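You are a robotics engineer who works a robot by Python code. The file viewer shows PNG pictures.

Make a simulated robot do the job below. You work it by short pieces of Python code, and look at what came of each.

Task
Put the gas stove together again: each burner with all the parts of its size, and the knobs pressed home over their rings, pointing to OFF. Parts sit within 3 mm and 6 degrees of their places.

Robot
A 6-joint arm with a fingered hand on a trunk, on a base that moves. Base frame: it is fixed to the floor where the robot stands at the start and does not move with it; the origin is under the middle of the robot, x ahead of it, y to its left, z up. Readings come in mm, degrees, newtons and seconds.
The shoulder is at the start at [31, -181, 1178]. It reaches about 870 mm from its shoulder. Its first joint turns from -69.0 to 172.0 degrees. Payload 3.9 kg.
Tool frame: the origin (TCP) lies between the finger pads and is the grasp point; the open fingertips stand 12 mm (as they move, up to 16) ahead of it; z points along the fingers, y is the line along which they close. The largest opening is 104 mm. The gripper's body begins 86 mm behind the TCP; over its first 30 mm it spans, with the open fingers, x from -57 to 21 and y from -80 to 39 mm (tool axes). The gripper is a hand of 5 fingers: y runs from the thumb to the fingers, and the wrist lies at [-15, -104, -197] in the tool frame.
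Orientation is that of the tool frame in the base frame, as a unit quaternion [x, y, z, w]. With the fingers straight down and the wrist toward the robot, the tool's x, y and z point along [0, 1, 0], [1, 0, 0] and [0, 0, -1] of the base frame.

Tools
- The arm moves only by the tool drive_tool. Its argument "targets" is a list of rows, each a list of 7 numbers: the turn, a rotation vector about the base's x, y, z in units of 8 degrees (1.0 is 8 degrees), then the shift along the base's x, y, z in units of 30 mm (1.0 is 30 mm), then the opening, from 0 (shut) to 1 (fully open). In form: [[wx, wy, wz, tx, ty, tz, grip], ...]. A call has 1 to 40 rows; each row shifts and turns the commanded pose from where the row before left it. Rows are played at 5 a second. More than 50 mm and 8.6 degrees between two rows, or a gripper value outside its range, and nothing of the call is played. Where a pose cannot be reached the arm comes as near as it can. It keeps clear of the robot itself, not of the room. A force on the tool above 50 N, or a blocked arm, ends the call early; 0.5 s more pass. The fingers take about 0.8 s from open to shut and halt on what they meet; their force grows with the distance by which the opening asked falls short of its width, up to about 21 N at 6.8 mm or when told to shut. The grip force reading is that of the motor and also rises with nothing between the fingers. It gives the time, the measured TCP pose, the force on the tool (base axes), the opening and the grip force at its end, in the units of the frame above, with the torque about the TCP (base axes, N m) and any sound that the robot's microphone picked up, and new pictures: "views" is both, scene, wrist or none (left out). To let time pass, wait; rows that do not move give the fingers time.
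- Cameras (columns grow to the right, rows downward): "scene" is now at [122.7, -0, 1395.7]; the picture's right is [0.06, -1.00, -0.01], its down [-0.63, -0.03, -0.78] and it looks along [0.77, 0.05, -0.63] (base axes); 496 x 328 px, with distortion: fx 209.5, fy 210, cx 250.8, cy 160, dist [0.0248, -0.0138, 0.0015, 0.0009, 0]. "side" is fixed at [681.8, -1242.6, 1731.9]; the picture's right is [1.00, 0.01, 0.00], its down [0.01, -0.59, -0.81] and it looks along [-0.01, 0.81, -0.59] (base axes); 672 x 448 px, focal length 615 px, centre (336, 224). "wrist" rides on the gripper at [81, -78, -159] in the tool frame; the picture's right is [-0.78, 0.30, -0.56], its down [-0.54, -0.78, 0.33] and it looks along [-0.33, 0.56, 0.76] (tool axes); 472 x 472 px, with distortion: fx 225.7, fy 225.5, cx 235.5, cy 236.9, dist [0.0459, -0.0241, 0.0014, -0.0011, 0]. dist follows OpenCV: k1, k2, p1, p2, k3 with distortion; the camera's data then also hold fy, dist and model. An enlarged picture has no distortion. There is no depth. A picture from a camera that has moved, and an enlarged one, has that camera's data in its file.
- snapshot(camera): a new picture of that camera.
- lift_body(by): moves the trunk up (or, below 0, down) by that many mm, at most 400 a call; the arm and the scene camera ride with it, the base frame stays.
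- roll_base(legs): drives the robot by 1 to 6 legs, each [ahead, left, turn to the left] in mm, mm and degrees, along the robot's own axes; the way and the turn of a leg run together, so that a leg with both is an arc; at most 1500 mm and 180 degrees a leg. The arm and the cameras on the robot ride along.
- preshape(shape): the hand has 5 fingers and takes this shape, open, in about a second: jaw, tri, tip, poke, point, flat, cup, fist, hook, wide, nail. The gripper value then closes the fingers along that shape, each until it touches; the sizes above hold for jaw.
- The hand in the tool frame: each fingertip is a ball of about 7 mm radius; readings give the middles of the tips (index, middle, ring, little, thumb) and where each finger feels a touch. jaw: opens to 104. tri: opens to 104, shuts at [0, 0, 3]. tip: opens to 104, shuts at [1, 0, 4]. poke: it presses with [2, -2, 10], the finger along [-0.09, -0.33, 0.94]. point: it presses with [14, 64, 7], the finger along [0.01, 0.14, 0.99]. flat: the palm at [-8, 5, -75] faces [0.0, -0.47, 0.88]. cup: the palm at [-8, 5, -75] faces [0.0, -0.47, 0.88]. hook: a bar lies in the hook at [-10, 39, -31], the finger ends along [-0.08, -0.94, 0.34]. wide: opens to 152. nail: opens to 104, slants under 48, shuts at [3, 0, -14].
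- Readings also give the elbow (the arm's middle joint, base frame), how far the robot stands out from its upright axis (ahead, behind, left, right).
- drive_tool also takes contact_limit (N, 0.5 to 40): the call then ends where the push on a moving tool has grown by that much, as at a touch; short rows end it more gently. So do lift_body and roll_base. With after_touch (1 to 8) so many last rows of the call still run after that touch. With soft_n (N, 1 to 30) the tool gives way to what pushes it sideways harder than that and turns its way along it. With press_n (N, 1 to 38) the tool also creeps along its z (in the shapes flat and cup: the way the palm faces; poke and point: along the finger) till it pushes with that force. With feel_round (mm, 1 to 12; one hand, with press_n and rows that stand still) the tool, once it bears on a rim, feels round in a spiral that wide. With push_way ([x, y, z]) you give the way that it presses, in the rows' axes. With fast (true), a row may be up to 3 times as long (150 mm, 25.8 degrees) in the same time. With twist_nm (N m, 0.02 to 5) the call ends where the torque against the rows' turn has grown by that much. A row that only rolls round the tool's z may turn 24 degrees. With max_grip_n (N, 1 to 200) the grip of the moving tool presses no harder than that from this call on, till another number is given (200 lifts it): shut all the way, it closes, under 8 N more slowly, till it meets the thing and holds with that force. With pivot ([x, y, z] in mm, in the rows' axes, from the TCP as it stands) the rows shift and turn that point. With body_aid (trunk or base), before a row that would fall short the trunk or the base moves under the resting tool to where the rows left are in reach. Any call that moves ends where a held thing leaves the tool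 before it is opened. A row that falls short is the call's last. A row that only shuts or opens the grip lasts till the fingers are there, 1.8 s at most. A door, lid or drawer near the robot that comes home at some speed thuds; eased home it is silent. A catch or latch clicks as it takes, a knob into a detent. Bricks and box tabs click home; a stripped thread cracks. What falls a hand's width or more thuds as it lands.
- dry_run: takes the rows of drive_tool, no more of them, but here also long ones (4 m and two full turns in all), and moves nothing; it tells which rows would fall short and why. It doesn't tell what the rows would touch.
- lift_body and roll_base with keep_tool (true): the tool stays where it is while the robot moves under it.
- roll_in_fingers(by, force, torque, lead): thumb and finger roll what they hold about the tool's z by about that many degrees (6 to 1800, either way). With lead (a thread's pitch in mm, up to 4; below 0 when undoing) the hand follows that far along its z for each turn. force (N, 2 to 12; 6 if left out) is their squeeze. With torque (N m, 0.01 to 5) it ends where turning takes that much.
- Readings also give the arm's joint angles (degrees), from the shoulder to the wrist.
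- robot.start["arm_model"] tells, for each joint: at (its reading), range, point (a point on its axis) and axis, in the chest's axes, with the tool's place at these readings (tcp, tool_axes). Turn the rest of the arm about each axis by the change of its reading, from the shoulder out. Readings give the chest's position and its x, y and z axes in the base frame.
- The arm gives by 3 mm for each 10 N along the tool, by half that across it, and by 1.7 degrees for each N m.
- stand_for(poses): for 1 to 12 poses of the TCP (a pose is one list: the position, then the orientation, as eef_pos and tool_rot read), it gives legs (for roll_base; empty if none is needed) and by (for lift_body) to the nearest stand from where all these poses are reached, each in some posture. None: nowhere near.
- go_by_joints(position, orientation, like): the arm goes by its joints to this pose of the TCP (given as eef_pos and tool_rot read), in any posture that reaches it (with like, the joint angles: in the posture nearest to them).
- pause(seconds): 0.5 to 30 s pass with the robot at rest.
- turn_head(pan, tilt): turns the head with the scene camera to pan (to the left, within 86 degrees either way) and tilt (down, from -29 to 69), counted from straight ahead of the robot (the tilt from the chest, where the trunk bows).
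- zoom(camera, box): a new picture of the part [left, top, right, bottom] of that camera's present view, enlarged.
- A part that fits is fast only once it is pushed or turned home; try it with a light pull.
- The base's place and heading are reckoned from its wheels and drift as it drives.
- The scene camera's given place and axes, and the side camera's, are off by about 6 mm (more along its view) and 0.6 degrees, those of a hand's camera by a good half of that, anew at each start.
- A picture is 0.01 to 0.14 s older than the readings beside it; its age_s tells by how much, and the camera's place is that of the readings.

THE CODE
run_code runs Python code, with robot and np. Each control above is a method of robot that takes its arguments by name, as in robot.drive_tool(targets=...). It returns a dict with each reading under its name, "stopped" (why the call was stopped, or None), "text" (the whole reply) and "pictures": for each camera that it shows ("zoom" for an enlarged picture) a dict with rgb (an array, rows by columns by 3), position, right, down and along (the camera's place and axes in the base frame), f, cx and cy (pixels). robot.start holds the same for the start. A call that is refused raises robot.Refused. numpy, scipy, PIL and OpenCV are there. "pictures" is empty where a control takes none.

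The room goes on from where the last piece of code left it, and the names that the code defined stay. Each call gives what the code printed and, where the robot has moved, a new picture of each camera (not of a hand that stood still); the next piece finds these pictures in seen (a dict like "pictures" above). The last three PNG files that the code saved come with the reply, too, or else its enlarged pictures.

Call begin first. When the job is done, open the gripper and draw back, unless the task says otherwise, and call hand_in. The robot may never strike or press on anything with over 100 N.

Request:
begin()

```text
The code runs in /workdir/runs/start0.
time_s: 0.0
eef_pos: [386.8, -508.8, 1217.0]
tool_rot: [0.707, 0.707, 0.001, -0.002]
wrist_force: [0.9, 0.1, -0.3]
moment: [-0.02, -0.01, 0.0]
finger_gap: 103.4
grasp_force: 0.0
shape: jaw
fingertips: [[7.3, 58.4, 2.4], [-10.5, 58.6, 4.4], [-28.0, 59.2, 0.2], [-43.1, 56.9, -19.0], [-0.1, -58.9, 2.8]]
joint angles: [45.4, 94.0, 0.0, 105.5, 94.7, -92.6, 15.4]
elbow: [38.2, -511.3, 1215.2]
trunk travel left (down, up): [-284.0, 173.0]
robot x, y, heading: [1.8, 1.1, -0.0]
stands out: [462.0, 284.0, 284.0, 578.0]
chest position: [-9.0, -5.7, 1179.7]
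chest axes: [[0.9968, 0.0003, -0.0799], [0.0, 1.0, 0.0042], [0.0799, -0.0042, 0.9968]]
head pan, tilt: [3.6, 34.5]
at 0 s; pictures: scene, wrist, side
```

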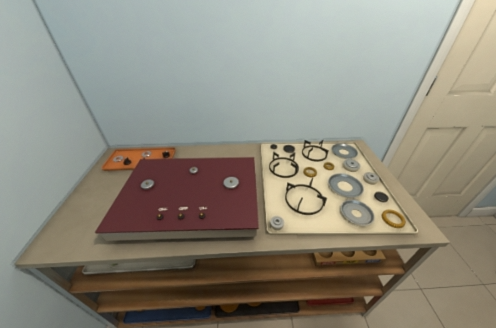

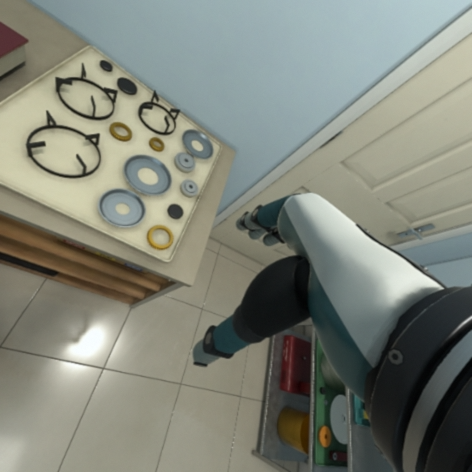

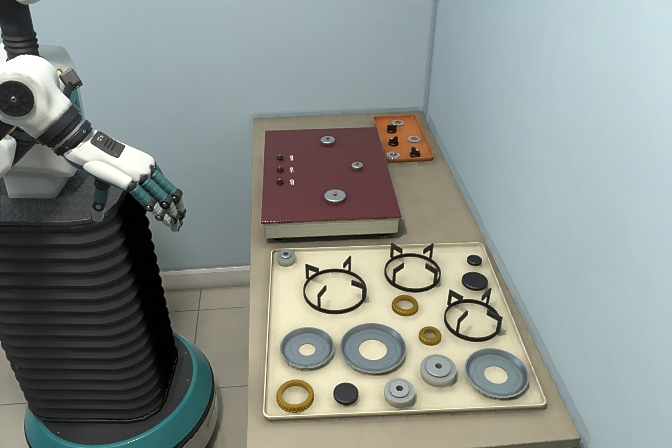

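```python
from PIL import Image
import cv2, json
print(robot.start.keys())
print(robot.start['arm_model'])
def save(p,name,scale=1):
    im=Image.fromarray(np.asarray(p['rgb']).astype(np.uint8))
    if scale!=1: im=im.resize((int(im.width*scale),int(im.height*scale)),Image.LANCZOS)
    im.save(name)
r=robot.zoom(camera='side',box=[255,230,555,430]); p=r['pictures']['zoom']; print({k:(v if k!='rgb' else v.shape) for k,v in p.items()}); save(p,'a.png'); Z1=p
r=robot.zoom(camera='side',box=[255,105,445,245]); p=r['pictures']['zoom']; save(p,'b.png'); Z2=p
r=robot.zoom(camera='side',box=[365,105,445,170]); p=r['pictures']['zoom']; save(p,'c.png'); Z3=p
print(r['text'])
```

```text
dict_keys(['stopped', 'text', 'time_s', 'eef_pos', 'tool_rot', 'wrist_force', 'moment', 'finger_gap', 'grasp_force', 'shape', 'fingertips', 'joint angles', 'elbow', 'trunk travel left (down, up)', 'robot x, y, heading', 'stands out', 'chest position', 'chest axes', 'head pan, tilt', 'pictures', 'arm_model'])
{'at': [45.37, 94.01, 0.0, 105.54, 94.74, -92.64, 15.4], 'range': [[-66.0, 170.0], [-23.0, 147.0], [0.0, 0.0], [2.0, 144.0], [-164.0, 164.0], [-115.0, 115.0], [-172.0, 172.0]], 'point': [[39.4, -106.6, 1.5], [39.4, -176.3, 1.8], [34.4, -275.3, 7.1], [43.8, -506.3, 40.7], [114.9, -508.8, 113.0], [269.3, -512.6, 262.8], [305.8, -513.0, 221.6]], 'axis': [[-0.0003, -1.0, 0.0042], [-0.7022, -0.0028, -0.712], [0.0, 0.0, 0.0], [-0.7102, 0.073, 0.7002], [0.6899, 0.2698, 0.6717], [0.1981, -0.9629, 0.1833], [0.6637, -0.0058, -0.748]], 'slides': [False, False, False, False, False, False, False], 'tcp': [389.1, -499.1, 74.4], 'tool_axes': [[0.0005, 1.0, -0.0073], [0.9968, 0.0001, 0.0798], [0.0798, -0.0074, -0.9968]]}
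{'position': array([  681.8, -1242.6,  1731.9]), 'right': array([1.   , 0.009, 0.   ]), 'down': array([ 0.0053, -0.5863, -0.8101]), 'along': array([-0.0073,  0.81  , -0.5864]), 'f': 1378.6, 'cx': 181.4, 'cy': -13.4, 'age_s': 0.094, 'rgb': (448, 672, 3)}
6.89 times; it has an f, cx and cy of its own
at 0 s; pictures: a.png, b.png, c.png
```

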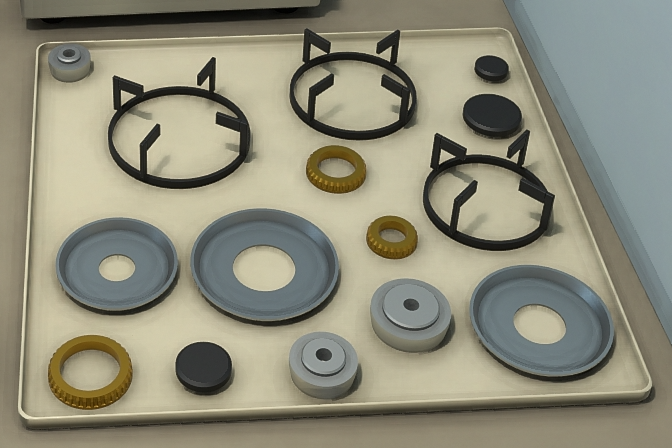

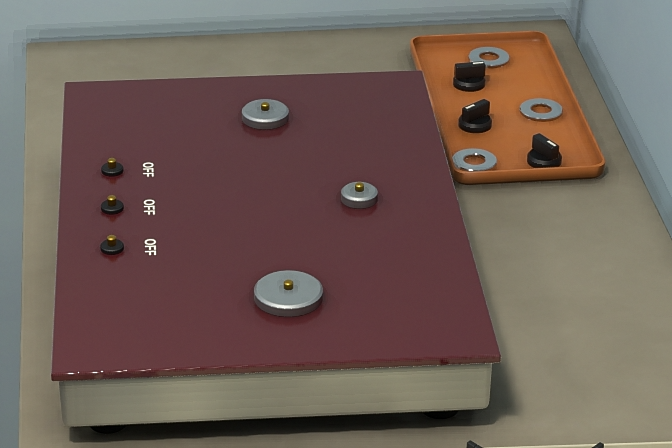

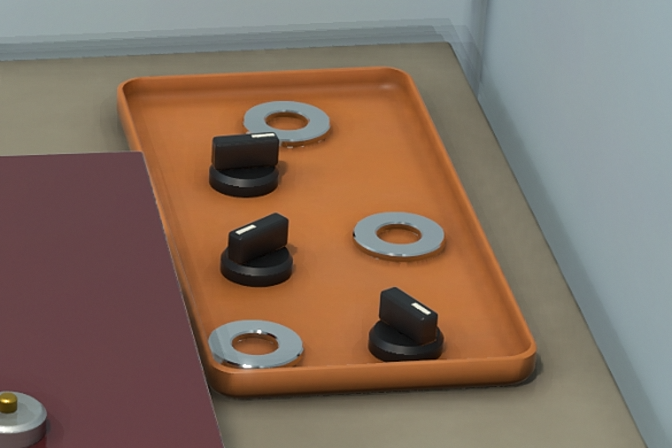

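```python
def zs(cam,box,name):
    r=robot.zoom(camera=cam,box=box); p=r['pictures']['zoom']; save(p,name); return p
A1=zs('side',[265,335,385,415],'a.png')
A2=zs('side',[370,315,490,415],'b.png')
A3=zs('side',[265,140,375,215],'c.png')
```

```text
at 0 s; pictures: a.png, b.png, c.png
```

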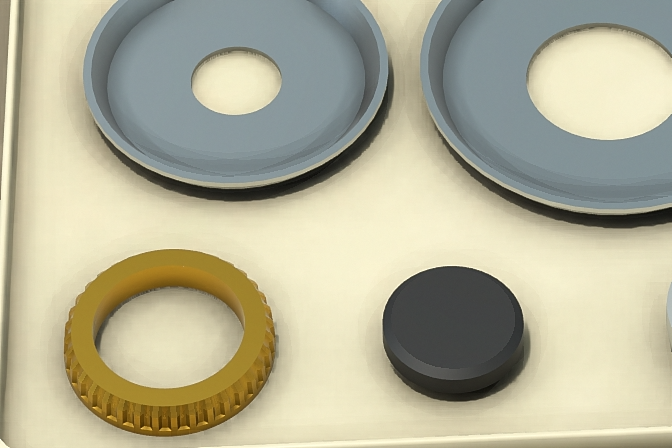

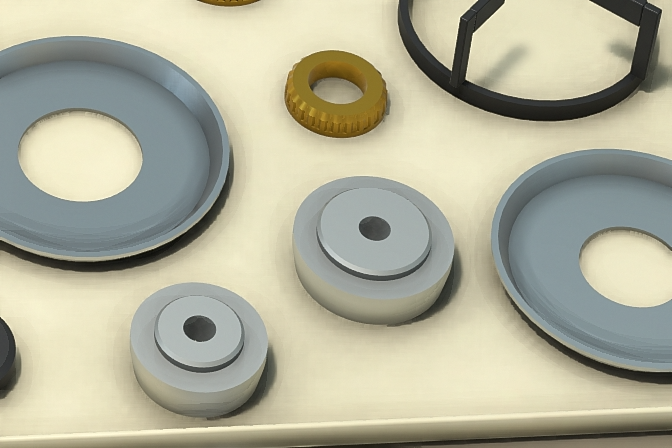

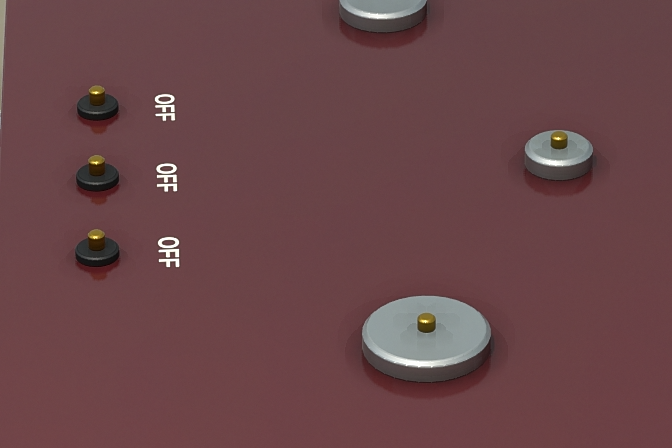

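```python
S1=zs('scene',[250,130,430,245],'a.png')
S2=zs('scene',[85,135,275,250],'b.png')
S3=zs('scene',[95,135,185,190],'c.png')
```

```text
at 0 s; pictures: a.png, b.png, c.png
```

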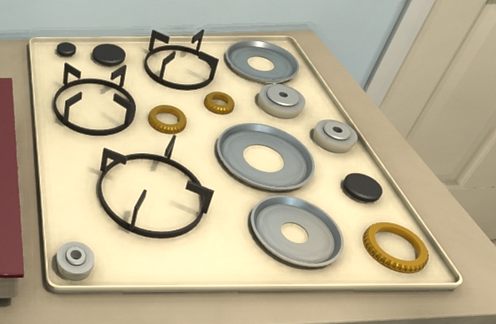

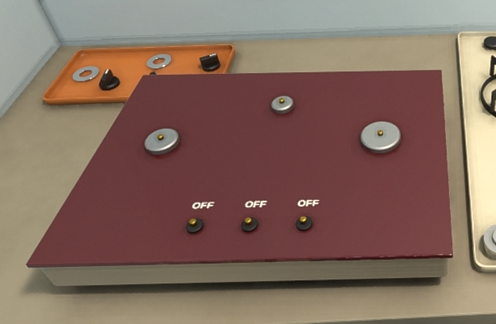

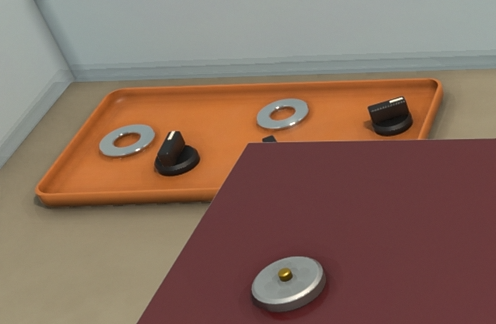

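```python
for k,p in robot.start['pictures'].items(): print(k,{kk:(v if kk!='rgb' else v.shape) for kk,v in p.items()})
print({kk:(v if kk!='rgb' else v.shape) for kk,v in S1.items()})
from scipy.spatial.transform import Rotation as Rot
from scipy.optimize import least_squares
def camR(p):
    R=np.array([p['right'],p['down'],p['along']],float)
    U,_,Vt=np.linalg.svd(R); return U@Vt
def ray(p,u,v):
    fx=p['f']; fy=p.get('fy',fx)
    if p.get('dist') is not None:
        K=np.array([[fx,0,p['cx']],[0,fy,p['cy']],[0,0,1.]])
        x,y=cv2.undistortPoints(np.array([[[u,v]]],float),K,np.array(p['dist'],float))[0,0]
    else: x,y=(u-p['cx'])/fx,(v-p['cy'])/fy
    d=camR(p).T@np.array([x,y,1.]); return np.array(p['position'],float),d/np.linalg.norm(d)
def onz(p,u,v,z):
    o,d=ray(p,u,v); return o+d*(z-o[2])/d[2]
def proj(p,X):
    X=np.atleast_2d(np.array(X,float)); c=(X-np.array(p['position']))@camR(p).T
    x=c[:,0]/c[:,2]; y=c[:,1]/c[:,2]
    if p.get('dist') is not None:
        k1,k2,p1,p2,k3=p['dist']; r2=x*x+y*y; s=1+k1*r2+k2*r2**2+k3*r2**3
        x,y=x*s+2*p1*x*y+p2*(r2+2*x*x), y*s+p1*(r2+2*y*y)+2*p2*x*y
    return np.stack([p['f']*x+p['cx'],p.get('fy',p['f'])*y+p['cy']],1)
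def tri(*obs):
    A=np.zeros((3,3));b=np.zeros(3);rs=[]
    for p,u,v in obs:
        o,d=ray(p,u,v);M=np.eye(3)-np.outer(d,d);A+=M;b+=M@o;rs.append((o,M))
    X=np.linalg.solve(A,b); return X.round(1),[round(float(np.linalg.norm(M@(X-o))),1) for o,M in rs]
np.set_printoptions(suppress=True,precision=2,linewidth=150)
print('jetL',tri((Z2,288.5,283),(S2,381,131)))
print('jetS',tri((Z2,359,185),(S2,282,100)))
print('jetM',tri((Z2,265,105),(S2,161,136)))
print('sp R',tri((Z2,112,237),(S2,303,218)))
print('sp M',tri((Z2,112,197),(S2,248,219)))
print('sp L',tri((Z2,112,159),(S2,192,221)))
print('stove FR',tri((Z2,52,376),(S2,453,256)))
print('stove BR',tri((Z2,500,358),(S2,441,70)))
print('stove FL',tri((Z2,65,83),(S2,27,264)))
print('stove BL',tri((Z2,422,71),(S2,143,75)))
print('panS',tri((Z1,116,268),(S1,294,233)))
print('panL',tri((Z1,264,268),(S1,264,159)))
print('panM',tri((Z1,539,324),(S1,260,63)))
print('headS',tri((Z1,69,53),(S1,75,254)))
print('headM',tri((Z1,324,354),(S1,337,129)))
print('headL',tri((Z1,411,305),(S1,283,95)))
print('capM',tri((Z1,203,364),(S1,362,185)))
print('capL',tri((Z1,492,112),(S1,109,52)))
print('capS',tri((Z1,492,66),(S1,66,47)))
print('ring1',tri((Z3,286,120),(S3,127,139)))
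print('ring2',tri((Z3,398,233),(S3,282,113)))
```

```text
scene {'position': array([ 122.7,   -0. , 1395.7]), 'right': array([ 0.0629, -0.998 , -0.0093]), 'down': array([-0.6295, -0.0325, -0.7763]), 'along': array([ 0.7744,  0.0546, -0.6303]), 'f': 209.5, 'cx': 250.8, 'cy': 160.0, 'fy': 210.0, 'dist': array([ 0.0248, -0.0138,  0.0015,  0.0009,  0.    ]), 'model': 'radial', 'age_s': 0.108, 'rgb': (328, 496, 3)}
wrist {'position': array([ 307.3, -428.8, 1376.6]), 'right': array([ 0.2953, -0.777 ,  0.556 ]), 'down': array([-0.7765, -0.5342, -0.3344]), 'along': array([ 0.5568, -0.3329, -0.761 ]), 'f': 225.7, 'cx': 235.5, 'cy': 236.9, 'fy': 225.5, 'dist': array([ 0.0459, -0.0241,  0.0014, -0.0011,  0.    ]), 'model': 'radial', 'age_s': 0.087, 'rgb': (472, 472, 3)}
side {'position': array([  681.8, -1242.6,  1731.9]), 'right': array([1.   , 0.009, 0.   ]), 'down': array([ 0.0053, -0.5863, -0.8101]), 'along': array([-0.0073,  0.81  , -0.5864]), 'f': 615.4, 'cx': 336.0, 'cy': 224.0, 'age_s': 0.094, 'rgb': (448, 672, 3)}
{'position': array([ 122.7,   -0. , 1395.7]), 'right': array([ 0.0629, -0.998 , -0.0093]), 'down': array([-0.6295, -0.0325, -0.7763]), 'along': array([ 0.7744,  0.0546, -0.6303]), 'f': 584.4, 'cx': 2.2, 'cy': 86.2, 'age_s': 0.108, 'rgb': (324, 496, 3)}
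jetL (array([667.9, 111.2, 851.6]), [0.8, 0.8])
jetS (array([727.9, 269.8, 850.8]), [0.4, 0.4])
jetM (array([642.1, 417.1, 852.1]), [0.0, 0.0])
sp R (array([517.3, 184.9, 849.7]), [1.2, 1.2])
sp M (array([511.8, 250.3, 850.3]), [1.1, 1.1])
sp L (array([506. , 317. , 850.2]), [0.5, 0.5])
stove FR (array([485.2,   3.5, 834.6]), [1.7, 1.7])
stove BR (array([836.4,  35.6, 830.8]), [0.7, 0.7])
stove FL (array([445.4, 488.4, 838.4]), [1.1, 1.1])
stove BL (array([795.8, 524.1, 833.7]), [0.2, 0.2])
panS (array([ 615.2, -347.3,  759.6]), [3.6, 3.6])
panL (array([ 752.5, -346.1,  758. ]), [1.5, 1.5])
panM (array([ 998.7, -408.2,  754.9]), [1.6, 1.6])
headS (array([549.5, -57.6, 785.3]), [2.7, 2.7])
headM (array([ 799.8, -462.8,  779.2]), [2.7, 2.7])
headL (array([ 881. , -406.9,  777.5]), [1.5, 1.5])
capM (array([ 696.8, -463.8,  767.2]), [4.2, 4.2])
capL (array([1001.1, -134.7,  768.8]), [0.6, 0.6])
capS (array([1014.6,  -56.7,  767.8]), [0.5, 0.5])
ring1 (array([878.8, 698.2, 764.1]), [0.0, 0.0])
ring2 (array([924.1, 579.8, 763.1]), [0.3, 0.3])
at 0 s; pictures: none, as the robot has not moved
```

```python
import time
P0=robot.start['pictures']
for uv in [(17,263),(448,243),(110,147),(360,139)]: print(onz(P0['scene'],*uv,753))
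for uv in [(253,118),(247,440),(424,110),(580,440)]: print(onz(P0['side'],*uv,753))
Q0=[0.7071,0.7071,0,0]
def sf(pts,q=Q0):
    try:
        r=robot.stand_for(poses=[list(map(float,p))+list(q) for p in pts]); return r['text']
    except robot.Refused as e: return str(e)
print(sf([[615,-347,765]]))
print(sf([[752,-346,765]]))
print(sf([[1000,-408,765]]))
print(sf([[1015,-57,765]]))
print(sf([[668,111,845],[728,270,845],[642,417,845]]))
print(sf([[880,698,765],[924,580,765]]))
print(sf([[752,-346,765],[668,111,845]]))
print(sf([[1000,-135,765],[668,111,845]]))
```

```text
[380.02 739.67 753.  ]
[ 524.76 -603.95  753.  ]
[983.79 807.05 753.  ]
[1125.18 -528.7   753.  ]
[368.36 750.58 753.  ]
[ 513.09 -564.74  753.  ]
[984.06 821.41 753.  ]
[1121.44 -559.25  753.  ]
legs: []
by: -100.0
legs: [[75.0, 0.0, 0.0]]
by: -200.0
legs: [[150.0, -300.0, 0.0], [0.0, 0.0, 30.0]]
by: -200.0
legs: [[150.0, 0.0, 0.0], [0.0, 0.0, 30.0]]
by: -200.0
legs: [[150.0, 0.0, 0.0], [0.0, 0.0, 60.0]]
by: 0.0
legs: None
by: None
legs: [[75.0, -75.0, 0.0], [0.0, 0.0, 30.0]]
by: 0.0
legs: [[150.0, -225.0, 0.0], [0.0, 0.0, 60.0]]
by: -100.0
at 0 s; pictures: scene, wrist, side
```

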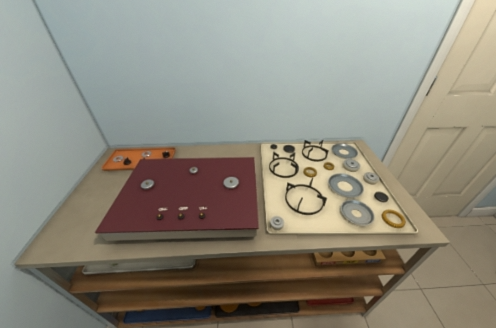

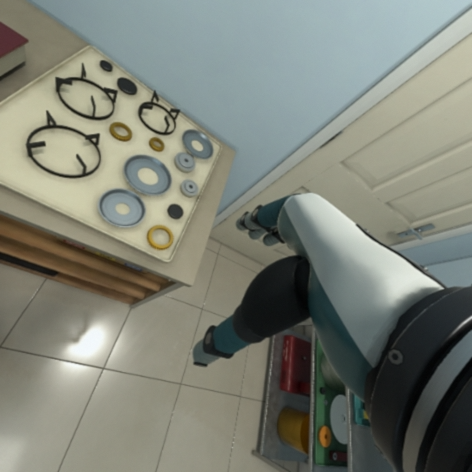

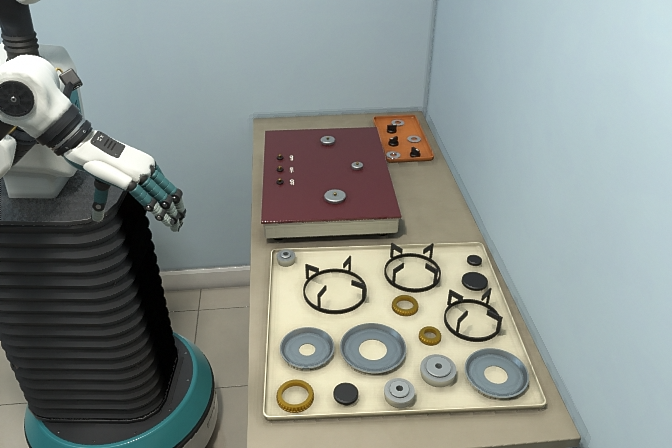

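```python
LAST={}
def show(r,keys=('time_s','eef_pos','tool_rot','wrist_force','moment','finger_gap','grasp_force','stopped')):
    print({k:(np.round(r[k],3).tolist() if isinstance(r.get(k),(list,np.ndarray,float)) else r.get(k)) for k in keys})
for d in [-100,-100]:
    r=robot.lift_body(by=d); print(r['text']); print()
print(r.keys())
```

```text
time_s: 1.8
eef_pos: [416.3, -507.4, 1075.3]
tool_rot: [0.706, 0.707, -0.037, -0.038]
wrist_force: [0.1, -0.8, 0.3]
moment: [0.03, 0.0, 0.03]
finger_gap: 103.8
grasp_force: 0.1
shape: jaw
fingertips: [[7.3, 58.4, 2.4], [-10.5, 58.6, 4.4], [-28.0, 59.2, 0.2], [-43.1, 56.9, -19.0], [-0.1, -58.9, 2.8]]
joint angles: [47.1, 93.1, 0.0, 105.7, 94.3, -94.0, 15.5]
elbow: [73.4, -513.7, 1100.7]
trunk travel left (down, up): [-184.0, 273.0]
robot x, y, heading: [1.7, 1.1, -0.0]
stands out: [496.0, 284.0, 284.0, 577.0]
chest position: [23.1, -4.5, 1077.1]
chest axes: [[0.9812, 0.0007, -0.1932], [0.0001, 1.0, 0.004], [0.1932, -0.0039, 0.9812]]
head pan, tilt: [3.6, 34.5]
the hand was carried 31.0 mm aside

time_s: 3.5
eef_pos: [453.4, -507.5, 902.2]
tool_rot: [0.701, 0.701, -0.091, -0.093]
wrist_force: [0.6, 0.4, -0.3]
moment: [-0.01, -0.03, 0.02]
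finger_gap: 103.8
grasp_force: 0.0
shape: jaw
fingertips: [[7.3, 58.4, 2.4], [-10.5, 58.6, 4.4], [-28.0, 59.2, 0.2], [-43.1, 56.9, -19.0], [-0.1, -58.9, 2.8]]
joint angles: [51.9, 89.1, 0.0, 105.8, 91.5, -99.0, 15.7]
elbow: [130.3, -511.7, 961.5]
trunk travel left (down, up): [-84.0, 373.0]
robot x, y, heading: [1.8, 1.1, -0.0]
stands out: [537.0, 284.0, 284.0, 576.0]
chest position: [65.6, -3.0, 961.2]
chest axes: [[0.9352, 0.0013, -0.3542], [0.0001, 1.0, 0.0039], [0.3542, -0.0037, 0.9351]]
head pan, tilt: [3.6, 34.5]
the hand was carried 37.0 mm aside

dict_keys(['stopped', 'text', 'time_s', 'eef_pos', 'tool_rot', 'wrist_force', 'moment', 'finger_gap', 'grasp_force', 'shape', 'fingertips', 'joint angles', 'elbow', 'trunk travel left (down, up)', 'robot x, y, heading', 'stands out', 'chest position', 'chest axes', 'head pan, tilt', 'the hand was carried 37.0 mm aside', 'pictures'])
at 4 s; pictures: scene, wrist, side
```

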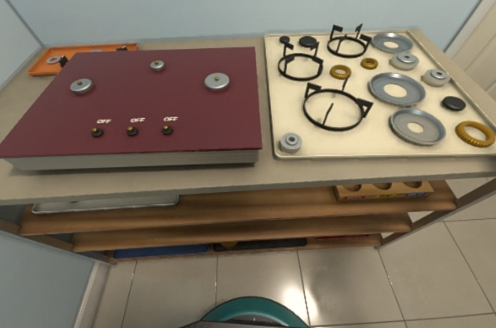

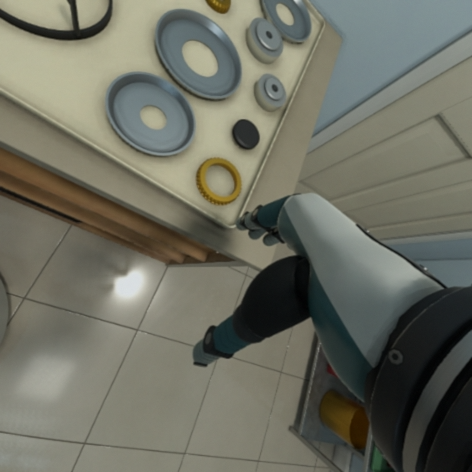

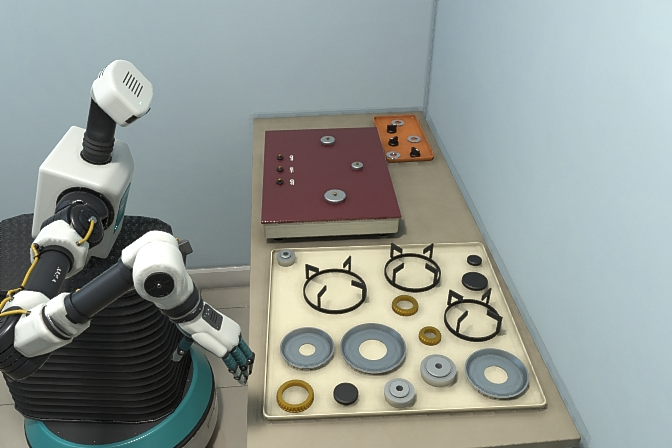

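```python
AM=robot.start['arm_model']
ST={'r':r,'grip':1.0}
def upd(r):
    if 'eef_pos' in r: ST['r']=r
    return r
def pos(): return np.array(ST['r']['eef_pos'],float)
def rot(): return Rot.from_quat(ST['r']['tool_rot'])
def chest(r=None):
    r=r or ST['r']; A=np.array(r['chest axes']).T; U,_,Vt=np.linalg.svd(A); return np.array(r['chest position'],float),U@Vt
def fk(q):
    R=np.eye(3);t=np.zeros(3);pts=[]
    for i in range(7):
        p=np.array(AM['point'][i]);a=np.array(AM['axis'][i]); pts.append(R@p+t)
        if np.linalg.norm(a)<.5: continue
        Ri=cv2.Rodrigues(a/np.linalg.norm(a)*np.radians(q[i]-AM['at'][i]))[0]
        t=t+R@(p-Ri@p); R=R@Ri
    return R@np.array(AM['tcp'])+t, R@np.array(AM['tool_axes']).T, np.array(pts)
cp,cR=chest(); t,Rr,pts=fk(r['joint angles']); print(cp+cR@t, r['eef_pos'], cp+cR@pts[3], r['elbow'])
RD=Rot.from_matrix(np.array([[0,1,0],[1,0,0],[0,0,-1.]]).T)
def down(yaw=0): return Rot.from_euler('z',yaw,degrees=True)*RD
def yawof(R=None):
    R=R or rot(); y=R.as_matrix()[:,1]; return np.degrees(np.arctan2(y[1],y[0]))
def rows_to(p,R=None,grip=None,step=30,astep=7,p0=None,R0=None):
    p0=pos() if p0 is None else p0; R0=rot() if R0 is None else R0
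    R=R0 if R is None else R
    g=ST['grip'] if grip is None else grip
    d=np.array(p,float)-p0; w=np.degrees((R*R0.inv()).as_rotvec())
    n=int(max(1,np.ceil(np.linalg.norm(d)/step),np.ceil(np.linalg.norm(w)/astep)))
    return [list(map(float,list(w/n/8)+list(d/n/30)+[g])) for _ in range(n)]
def drive(rows,**kw):
    r=None
    for i in range(0,len(rows),40):
        r=upd(robot.drive_tool(targets=rows[i:i+40],**kw))
        ST['grip']=rows[min(i+39,len(rows)-1)][6]
        if r['stopped']: print('STOPPED:',r['stopped']); break
    return r
def dry(rows):
    return robot.dry_run(targets=rows[:40])
print(dry(rows_to([453,-480,1000],down(0)))['text'])
r=drive(rows_to([453,-480,1000],down(0))); print(r['text'])
```

```text
[ 453.5  -501.03  904.21] [453.4, -507.5, 902.2] [ 131.68 -510.15  959.29] [130.3, -511.7, 961.5]
every row is in reach
fingertips at the last pose, as now bent (base frame): [[511.0, -473.0, 996.0], [512.0, -490.0, 995.0], [512.0, -507.0, 999.0], [510.0, -522.0, 1018.0], [394.0, -479.0, 997.0]]
time_s: 5.1
eef_pos: [455.3, -477.6, 997.0]
tool_rot: [0.706, 0.709, -0.001, -0.001]
wrist_force: [0.0, -0.2, 0.9]
moment: [0.02, 0.01, 0.0]
finger_gap: 103.8
grasp_force: 0.0
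shape: jaw
fingertips: [[7.3, 58.4, 2.4], [-10.5, 58.6, 4.4], [-28.0, 59.2, 0.2], [-43.1, 56.9, -19.0], [-0.1, -58.9, 2.8]]
joint angles: [57.3, 101.9, 0.0, 110.2, 100.9, -85.6, 19.6]
elbow: [85.2, -503.0, 1024.2]
joints allow a turn about the tool's z of: [90.0, -60.0]
trunk travel left (down, up): [-84.0, 373.0]
robot x, y, heading: [1.8, 1.1, -0.0]
stands out: [530.0, 284.0, 284.0, 579.0]
chest position: [66.1, -3.3, 961.4]
chest axes: [[0.9351, 0.0016, -0.3545], [0.0, 1.0, 0.0043], [0.3545, -0.004, 0.935]]
head pan, tilt: [3.6, 34.5]
at 5 s; pictures: scene, wrist, side
```

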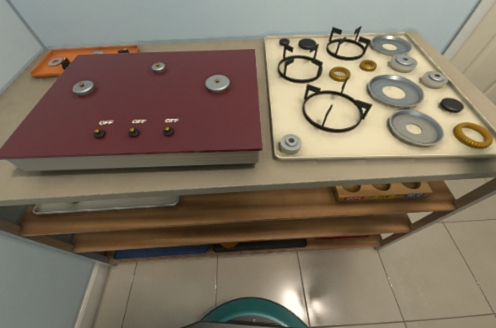

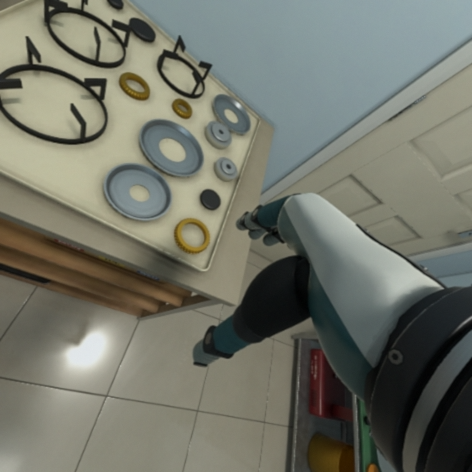

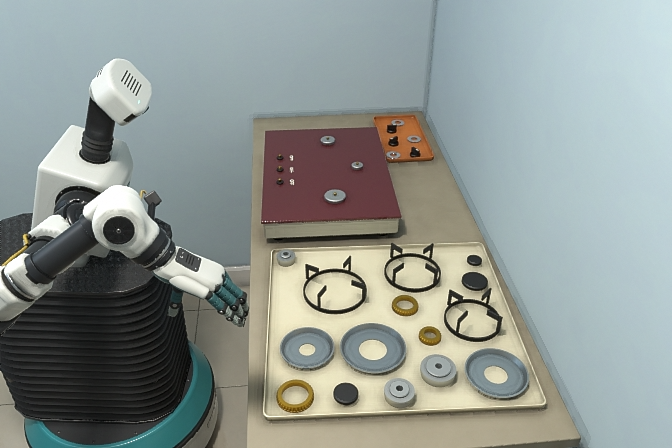

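```python
def goto(p,R=None,grip=None,tol=0.6,step=30,iters=3,**kw):
    p=np.array(p,float); R=rot() if R is None else R
    r=drive(rows_to(p,R,grip,step=step),**kw)
    for i in range(iters):
        if r['stopped']: break
        e=np.linalg.norm(p-pos()); a=np.degrees((R*rot().inv()).magnitude())
        if e<tol and a<0.3: break
        if e>15: print('goto: far off',e); break
        r=drive(rows_to(p,R,grip),**kw)
    return r
JI=[0,1,3,4,5,6]; LO=np.array([AM['range'][i][0] for i in JI]); HI=np.array([AM['range'][i][1] for i in JI])
def ik(p,R,cp,cR,q0=None):
    pt=cR.T@(np.array(p)-cp); Rt=cR.T@R.as_matrix()
    q0=np.array([60,80,90,90,-80,15.]) if q0 is None else np.array(q0,float)
    def f(x):
        q=np.insert(x,2,0); t,Rr,_=fk(q)
        return np.r_[t-pt,200*cv2.Rodrigues(Rr@Rt.T)[0].ravel()]
    s=least_squares(f,np.clip(q0,LO+1,HI-1),bounds=(LO,HI),max_nfev=40,xtol=1e-4,ftol=1e-4)
    q=np.insert(s.x,2,0); _,_,pts=fk(q)
    return np.linalg.norm(s.fun),s.x,cp+cR@pts[3],min((s.x-LO).min(),(HI-s.x).min())
TR={0:([-10.8,-6.8,1179.7],4.58),-100:([21.4,-5.6,1077.1],11.1),-200:([64.3,-4.4,961.4],20.75)}
def chest_at(bx,by,h,lv):
    c,pit=TR[lv]; Rz=Rot.from_euler('z',h,degrees=True).as_matrix()
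    return np.array([bx,by,0])+Rz@np.array(c), Rz@Rot.from_euler('y',pit,degrees=True).as_matrix()
def uv2xy(u,v): return np.array([u*.9942-v*.108,u*.108+v*.9942])
T={'jetL':[668,111,850],'jetS':[728,270,850],'jetM':[642,417,850],'panS':[615,-347,765],'panL':[752,-346,765],'panM':[999,-408,765],'headS':[549,-58,770],'headM':[800,-463,770],'capM':[697,-464,765],'capS':[1015,-57,765],'crL':[605,-470,765],'supL':[665,-170,770]}
def reach(bx,by,h,lv,T,yaws=range(-60,121,20)):
    cp,cR=chest_at(bx,by,h,lv)
    for k,p in T.items():
        ok=[];q=None
        for y in yaws:
            e,qq,el,m=ik(p,down(y),cp,cR)
            if e<1 and m>3: ok.append((y,int(el[2]),int(m)))
        print('  ',k,ok)
t0=time.time()
for v,h,lv in [(-150,60,-100),(-200,45,-200)]:
    b=uv2xy(148,v); print(v,h,lv,b); reach(*b,h,lv,T)
print(time.time()-t0)
```

```text
-150 60 -100 [ 163.34 -133.15]
   jetL [(60, 852, 7), (80, 955, 10), (100, 961, 17), (120, 924, 25)]
   jetS [(-20, 890, 6), (0, 867, 11), (20, 851, 14), (40, 844, 15), (60, 845, 15), (80, 857, 14), (100, 877, 12), (120, 905, 6)]
   jetM [(0, 960, 5), (20, 926, 6), (40, 908, 8), (60, 902, 12), (80, 908, 16), (100, 928, 20), (120, 970, 20)]
   panS []
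   panL []
   panM []
   headS []
   headM []
   capM []
   capS [(-40, 916, 29), (-20, 898, 34), (0, 904, 42), (20, 923, 51), (40, 939, 53), (60, 958, 42)]
   crL []
   supL []
-200 45 -200 [ 168.74 -182.86]
   jetL []
   jetS [(60, 832, 6), (80, 840, 7), (100, 860, 4)]
   jetM []
   panS []
   panL []
   panM [(-60, 838, 12)]
   headS []
   headM []
   capM []
   capS [(-40, 853, 19), (-20, 819, 22), (0, 805, 24), (20, 805, 26), (40, 820, 27), (60, 853, 25)]
   crL []
   supL []
4.749861240386963
at 5 s; pictures: none, as the robot has not moved
```

```python
def hmap(P):
    u=P[:,0]*.9942+P[:,1]*.108; v=-P[:,0]*.108+P[:,1]*.9942
    h=np.where(u>452-50,795,0.); h=np.where((u>480-50)&(v>-100)&(v<490),875,h); return h
def clearance(q,cp,cR):
    _,_,pts=fk(np.insert(q,2,0)); W=cp+pts@cR.T
    P=np.vstack([np.linspace(W[1],W[3],6),np.linspace(W[3],W[5],6)])
    return (P[:,2]-hmap(P)).min()-50
def best(bx,by,h,lv,p,yaws):
    cp,cR=chest_at(bx,by,h,lv); out=[]
    for y in yaws:
        e,qq,el,m=ik(p,down(y),cp,cR)
        if e<1 and m>4 and clearance(qq,cp,cR)>10: out.append(y)
    return out
t0=time.time()
for lv in [0,-100,-200]:
  for v,h in [(-300,6),(-300,25),(-150,6),(-150,25),(0,6),(0,25),(150,6),(300,6)]:
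    b=uv2xy(148,v); s=''
    for k,p in T.items():
        o=best(*b,h,lv,p,range(-40,81,40))
        if o: s+=f' {k}:{o[0]}..{o[-1]}'
    print(lv,v,h,s)
print(time.time()-t0)
```

```text
0 -300 6  panS:40..80 panL:0..80 headM:-40..80 capM:-40..80 crL:-40..80
0 -300 25  panS:0..80 panL:-40..80 headM:-40..80 capM:-40..80 crL:-40..0 supL:80..80
0 -150 6  panS:-40..80 panL:-40..80 headM:-40..40 capM:-40..80 crL:-40..80 supL:40..80
0 -150 25  panS:-40..0 panL:-40..80 headS:80..80 headM:-40..80 capM:-40..80 supL:-40..80
0 0 6  panS:-40..80 panL:-40..40 headS:40..80 headM:-40..0 capM:-40..40 crL:-40..80 supL:-40..80
0 0 25  jetL:40..40 jetS:80..80 panL:-40..80 headS:0..80 headM:-40..0 capM:40..40 supL:-40..80
0 150 6  jetL:40..80 panS:-40..40 panL:-40..0 headS:-40..80 capM:-40..-40 crL:-40..0 supL:-40..80
0 300 6  jetL:-40..80 jetS:40..80 panS:-40..0 headS:-40..80 supL:-40..40
-100 -300 6  headM:80..80 crL:80..80
-100 -300 25  panM:-40..40 headM:0..80
-100 -150 6  panS:-40..80 headM:40..80 capM:0..80 crL:-40..80
-100 -150 25  panL:80..80 panM:-40..0 headM:80..80 supL:80..80
-100 0 6  panS:-40..80 panL:0..80 headM:-40..40 capM:-40..80 crL:80..80 supL:40..40
-100 0 25  panL:80..80 headM:40..40 capM:80..80
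-100 150 6  panS:80..80 panL:-40..40 headS:-40..80 capM:-40..0 crL:40..40 supL:-40..80
-100 300 6  panS:0..0 supL:-40..40
-200 -300 6  panM:-40..40 crL:80..80
-200 -300 25  panL:40..40 headM:-40..-40
-200 -150 6  panS:80..80 panM:-40..0 capM:-40..80
-200 -150 25  panM:40..40 capS:0..40
-200 0 6  panL:0..0
-200 0 25  capS:40..40
-200 150 6  panS:80..80 panL:0..40 headM:-40..-40 supL:-40..80
-200 300 6  crL:-40..-40
18.34720277786255
at 5 s; pictures: none, as the robot has not moved
```

```python
r=upd(robot.lift_body(by=200)); print(r['text'])
r=goto([400,-420,1080],down(6)); show(r)
def base(): return np.array(ST['r']['robot x, y, heading'],float)
def roll_to(x,y,h,**kw):
    b=base(); d=Rot.from_euler('z',-b[2],degrees=True).apply([x-b[0],y-b[1],0]); legs=[]
    if np.hypot(d[0],d[1])>3: legs.append([float(d[0]),float(d[1]),0.])
    if abs(h-b[2])>0.7: legs.append([0.,0.,float(h-b[2])])
    if not legs: return ST['r']
    r=upd(robot.roll_base(legs=legs,**kw))
    if r['stopped']: print('STOPPED',r['stopped'])
    return r
b=uv2xy(135,-130)
r=roll_to(b[0],b[1],10); print(r['text'])
```

```text
time_s: 8.1
eef_pos: [453.3, -480.8, 1195.6]
tool_rot: [0.706, 0.708, -0.003, 0.0]
wrist_force: [0.2, -0.9, 0.9]
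moment: [-0.01, -0.01, 0.01]
finger_gap: 103.8
grasp_force: 0.1
shape: jaw
fingertips: [[7.3, 58.4, 2.4], [-10.5, 58.6, 4.4], [-28.0, 59.2, 0.2], [-43.1, 56.9, -19.0], [-0.1, -58.9, 2.8]]
joint angles: [12.1, 124.5, 0.0, 101.3, 118.1, -54.8, 11.2]
elbow: [35.9, -456.0, 1367.1]
trunk travel left (down, up): [-284.0, 173.0]
robot x, y, heading: [1.8, 1.1, -0.0]
stands out: [530.0, 284.0, 284.0, 543.0]
chest position: [-8.2, -4.4, 1180.8]
chest axes: [[0.9967, 0.0004, -0.081], [-0.0001, 1.0, 0.0041], [0.081, -0.0041, 0.9967]]
head pan, tilt: [3.6, 34.5]
goto: far off 88.76649142553741
{'time_s': 9.5, 'eef_pos': [429.6, -458.7, 1154.2], 'tool_rot': [0.695, 0.719, -0.001, 0.0], 'wrist_force': [0.5, 0.4, -0.4], 'moment': [-0.01, -0.04, 0.02], 'finger_gap': 103.9, 'grasp_force': 0.0, 'stopped': None}
time_s: 12.2
eef_pos: [649.7, -499.9, 1153.9]
tool_rot: [0.632, 0.775, 0.0, 0.0]
wrist_force: [-0.5, 0.9, 0.4]
moment: [0.02, 0.0, 0.0]
finger_gap: 103.9
grasp_force: 0.0
shape: jaw
fingertips: [[7.3, 58.4, 2.4], [-10.5, 58.6, 4.4], [-28.0, 59.2, 0.2], [-43.1, 56.9, -19.0], [-0.1, -58.9, 2.8]]
joint angles: [35.8, 89.9, 0.0, 114.2, 88.4, -84.3, 22.5]
elbow: [291.1, -617.4, 1188.5]
trunk travel left (down, up): [-282.0, 175.0]
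robot x, y, heading: [148.6, -116.8, 9.4]
stands out: [507.0, 292.0, 284.0, 581.0]
chest position: [143.4, -125.4, 1176.4]
chest axes: [[0.9826, 0.1663, -0.0822], [-0.1665, 0.986, 0.0042], [0.0818, 0.0096, 0.9966]]
head pan, tilt: [3.6, 34.5]
at 12 s; pictures: scene, wrist, side
```

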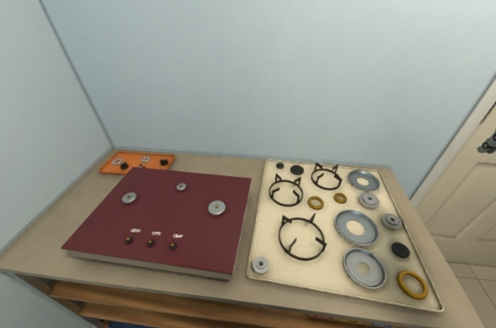

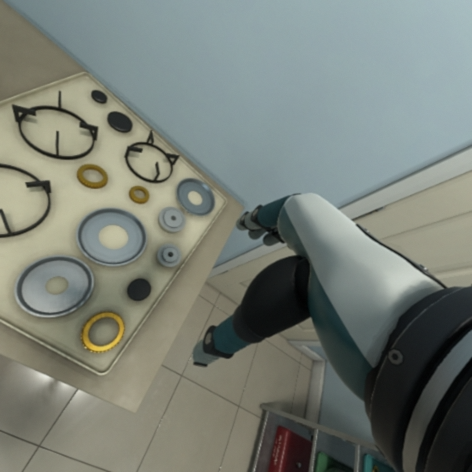

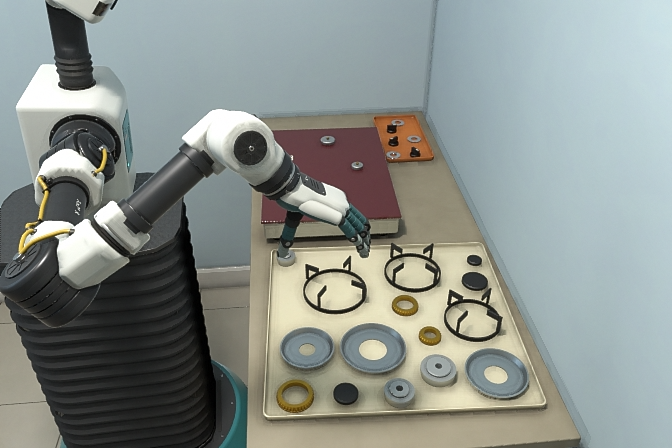

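```python
class Short(Exception): pass
def check(rows):
    t=robot.dry_run(targets=rows[:40])['text']
    if not t.startswith('every row is in reach'): raise Short(t)
def goto(p,R=None,grip=None,tol=0.6,step=30,iters=3,chk=True,**kw):
    p=np.array(p,float); R=rot() if R is None else R
    rows=rows_to(p,R,grip,step=step)
    if chk and np.linalg.norm(p-pos())+np.degrees((R*rot().inv()).magnitude())>8: check(rows)
    r=drive(rows,**kw)
    for i in range(iters):
        if r['stopped']: raise Short('stopped: '+r['text'])
        e=np.linalg.norm(p-pos()); a=np.degrees((R*rot().inv()).magnitude())
        if e<tol and a<0.3: break
        if e>15: raise Short('far off %.0f\n'%e+r['text'])
        r=drive(rows_to(p,R,grip),**kw)
    return r
def snap(cam): 
    p=robot.snapshot(camera=cam)['pictures'][cam]; return p
def zoomw(cam,X,half,full=None):
    full=full or snap(cam); u,v=proj(full,X)[0]; H,W=full['rgb'].shape[:2]
    hw,hh=half,half*H/W
    u=np.clip(u,hw,W-hw); v=np.clip(v,hh,H-hh)
    return robot.zoom(camera=cam,box=[float(u-hw),float(v-hh),float(u+hw),float(v+hh)])['pictures']['zoom']
r=goto([680,-440,900],down(10)); print(r['text'])
w=snap('wrist'); print({k:v for k,v in w.items() if k!='rgb'})
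z=zoomw('wrist',[752,-346,760],70,w); save(z,'a.png',1.5); print({k:v for k,v in z.items() if k!='rgb'})
z=zoomw('wrist',[665,-170,760],70,w); save(z,'b.png',1.5)
```

```text
Traceback (most recent call last):
  File "code11", line 25, in <module>
    r=goto([680,-440,900],down(10)); print(r['text'])
  File "code11", line 9, in goto
    if chk and np.linalg.norm(p-pos())+np.degrees((R*rot().inv()).magnitude())>8: check(rows)
                                                                                  ~~~~~^^^^^^
  File "code11", line 5, in check
    if not t.startswith('every row is in reach'): raise Short(t)
                                                  ^^^^^^^^^^^^^^
Short: would fall short: row 1, 2, 3, 4, 5, 6, 7, 8, 9 (row 1: the arm can't take that pose from this posture; short by 26.0 mm and 0.0 degrees; another posture of the arm reaches the last pose; with body_aid the robot looks for a place from which the rows are in reach)
fingertips at the last pose, as now bent (base frame): [[737.0, -421.0, 899.0], [741.0, -438.0, 898.0], [744.0, -455.0, 903.0], [744.0, -470.0, 922.0], [623.0, -448.0, 900.0]]
at 12 s; pictures: scene, wrist, side
```

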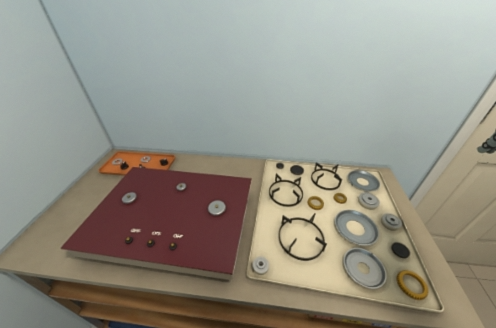

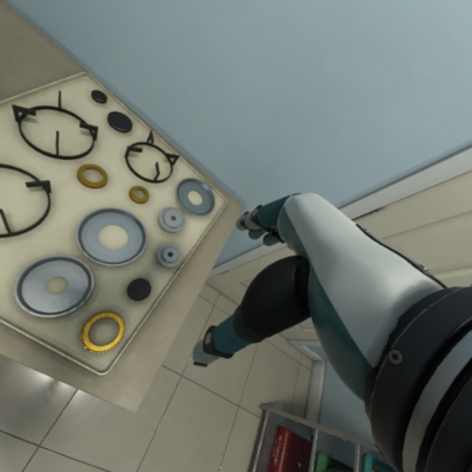

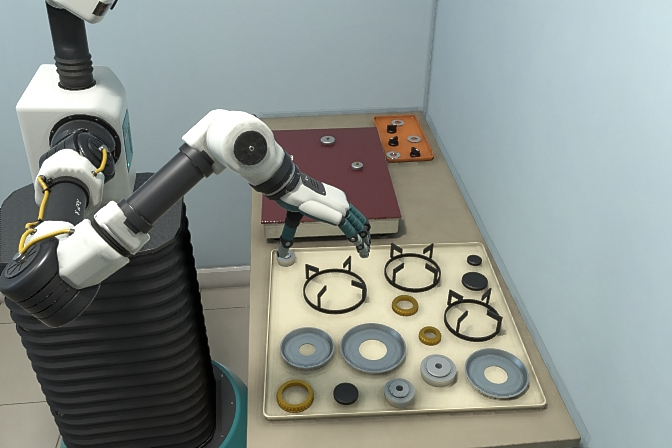

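```python
def path(wps,R=None,grip=None,step=30):
    rows=[];p0=pos();R0=rot()
    for w in wps:
        if isinstance(w,tuple): p,Rw=w
        else: p,Rw=w,(R or R0)
        rows+=rows_to(p,Rw,grip,step=step,p0=p0,R0=R0);p0=np.array(p,float);R0=Rw
    return rows
def gopath(wps,R=None,grip=None,step=30,**kw):
    rows=path(wps,R,grip,step); 
    big=path(wps,R,grip,max(step,30)); check(big)
    r=drive(rows)
    if r['stopped']: raise Short(r['text'])
    w=wps[-1]; p,Rw=w if isinstance(w,tuple) else (w,R or rot())
    if np.linalg.norm(np.array(p)-pos())>15: raise Short('far off\n'+r['text'])
    return goto(p,Rw,grip,chk=False,**kw)
r=gopath([[690,-430,1130],[690,-420,900]],down(10)); print(r['text'])
w=snap('wrist'); print({k:v for k,v in w.items() if k!='rgb'})
z=zoomw('wrist',[752,-346,760],70,w); save(z,'a.png',1.5); print({k:v for k,v in z.items() if k!='rgb'})
z=zoomw('wrist',[665,-170,760],70,w); save(z,'b.png',1.5)
```

```text
time_s: 17.7
eef_pos: [691.6, -420.2, 900.1]
tool_rot: [0.646, 0.763, -0.001, 0.003]
wrist_force: [0.1, 0.1, 0.2]
moment: [-0.01, -0.01, -0.02]
finger_gap: 103.9
grasp_force: 0.1
shape: jaw
fingertips: [[7.3, 58.4, 2.4], [-10.5, 58.6, 4.4], [-28.0, 59.2, 0.2], [-43.1, 56.9, -19.0], [-0.1, -58.9, 2.8]]
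joint angles: [-29.6, 110.7, 0.0, 118.4, 40.1, -27.9, 74.6]
elbow: [352.9, -579.6, 1255.9]
joints allow a turn about the tool's z of: [60.0, -10.0]
trunk travel left (down, up): [-282.0, 175.0]
robot x, y, heading: [148.6, -116.8, 9.4]
stands out: [560.0, 292.0, 284.0, 572.0]
chest position: [142.8, -125.3, 1179.0]
chest axes: [[0.9827, 0.1661, -0.0815], [-0.1663, 0.9861, 0.0038], [0.081, 0.0098, 0.9967]]
head pan, tilt: [3.6, 34.5]
{'position': array([ 599.8, -352.5, 1058.9]), 'right': array([ 0.42, -0.71,  0.56]), 'down': array([-0.68, -0.66, -0.33]), 'along': array([ 0.61, -0.24, -0.76]), 'f': 225.7, 'cx': 235.5, 'cy': 236.9, 'fy': 225.5, 'dist': array([ 0.05, -0.02,  0.  , -0.  ,  0.  ]), 'model': 'radial', 'age_s': 0.108}
{'position': array([ 599.8, -352.5, 1058.9]), 'right': array([ 0.42, -0.71,  0.56]), 'down': array([-0.68, -0.66, -0.33]), 'along': array([ 0.61, -0.24, -0.76]), 'f': 763.6, 'cx': 495.1, 'cy': 254.3, 'age_s': 0.108}
at 18 s; pictures: scene, wrist, side, a.png, b.png
```

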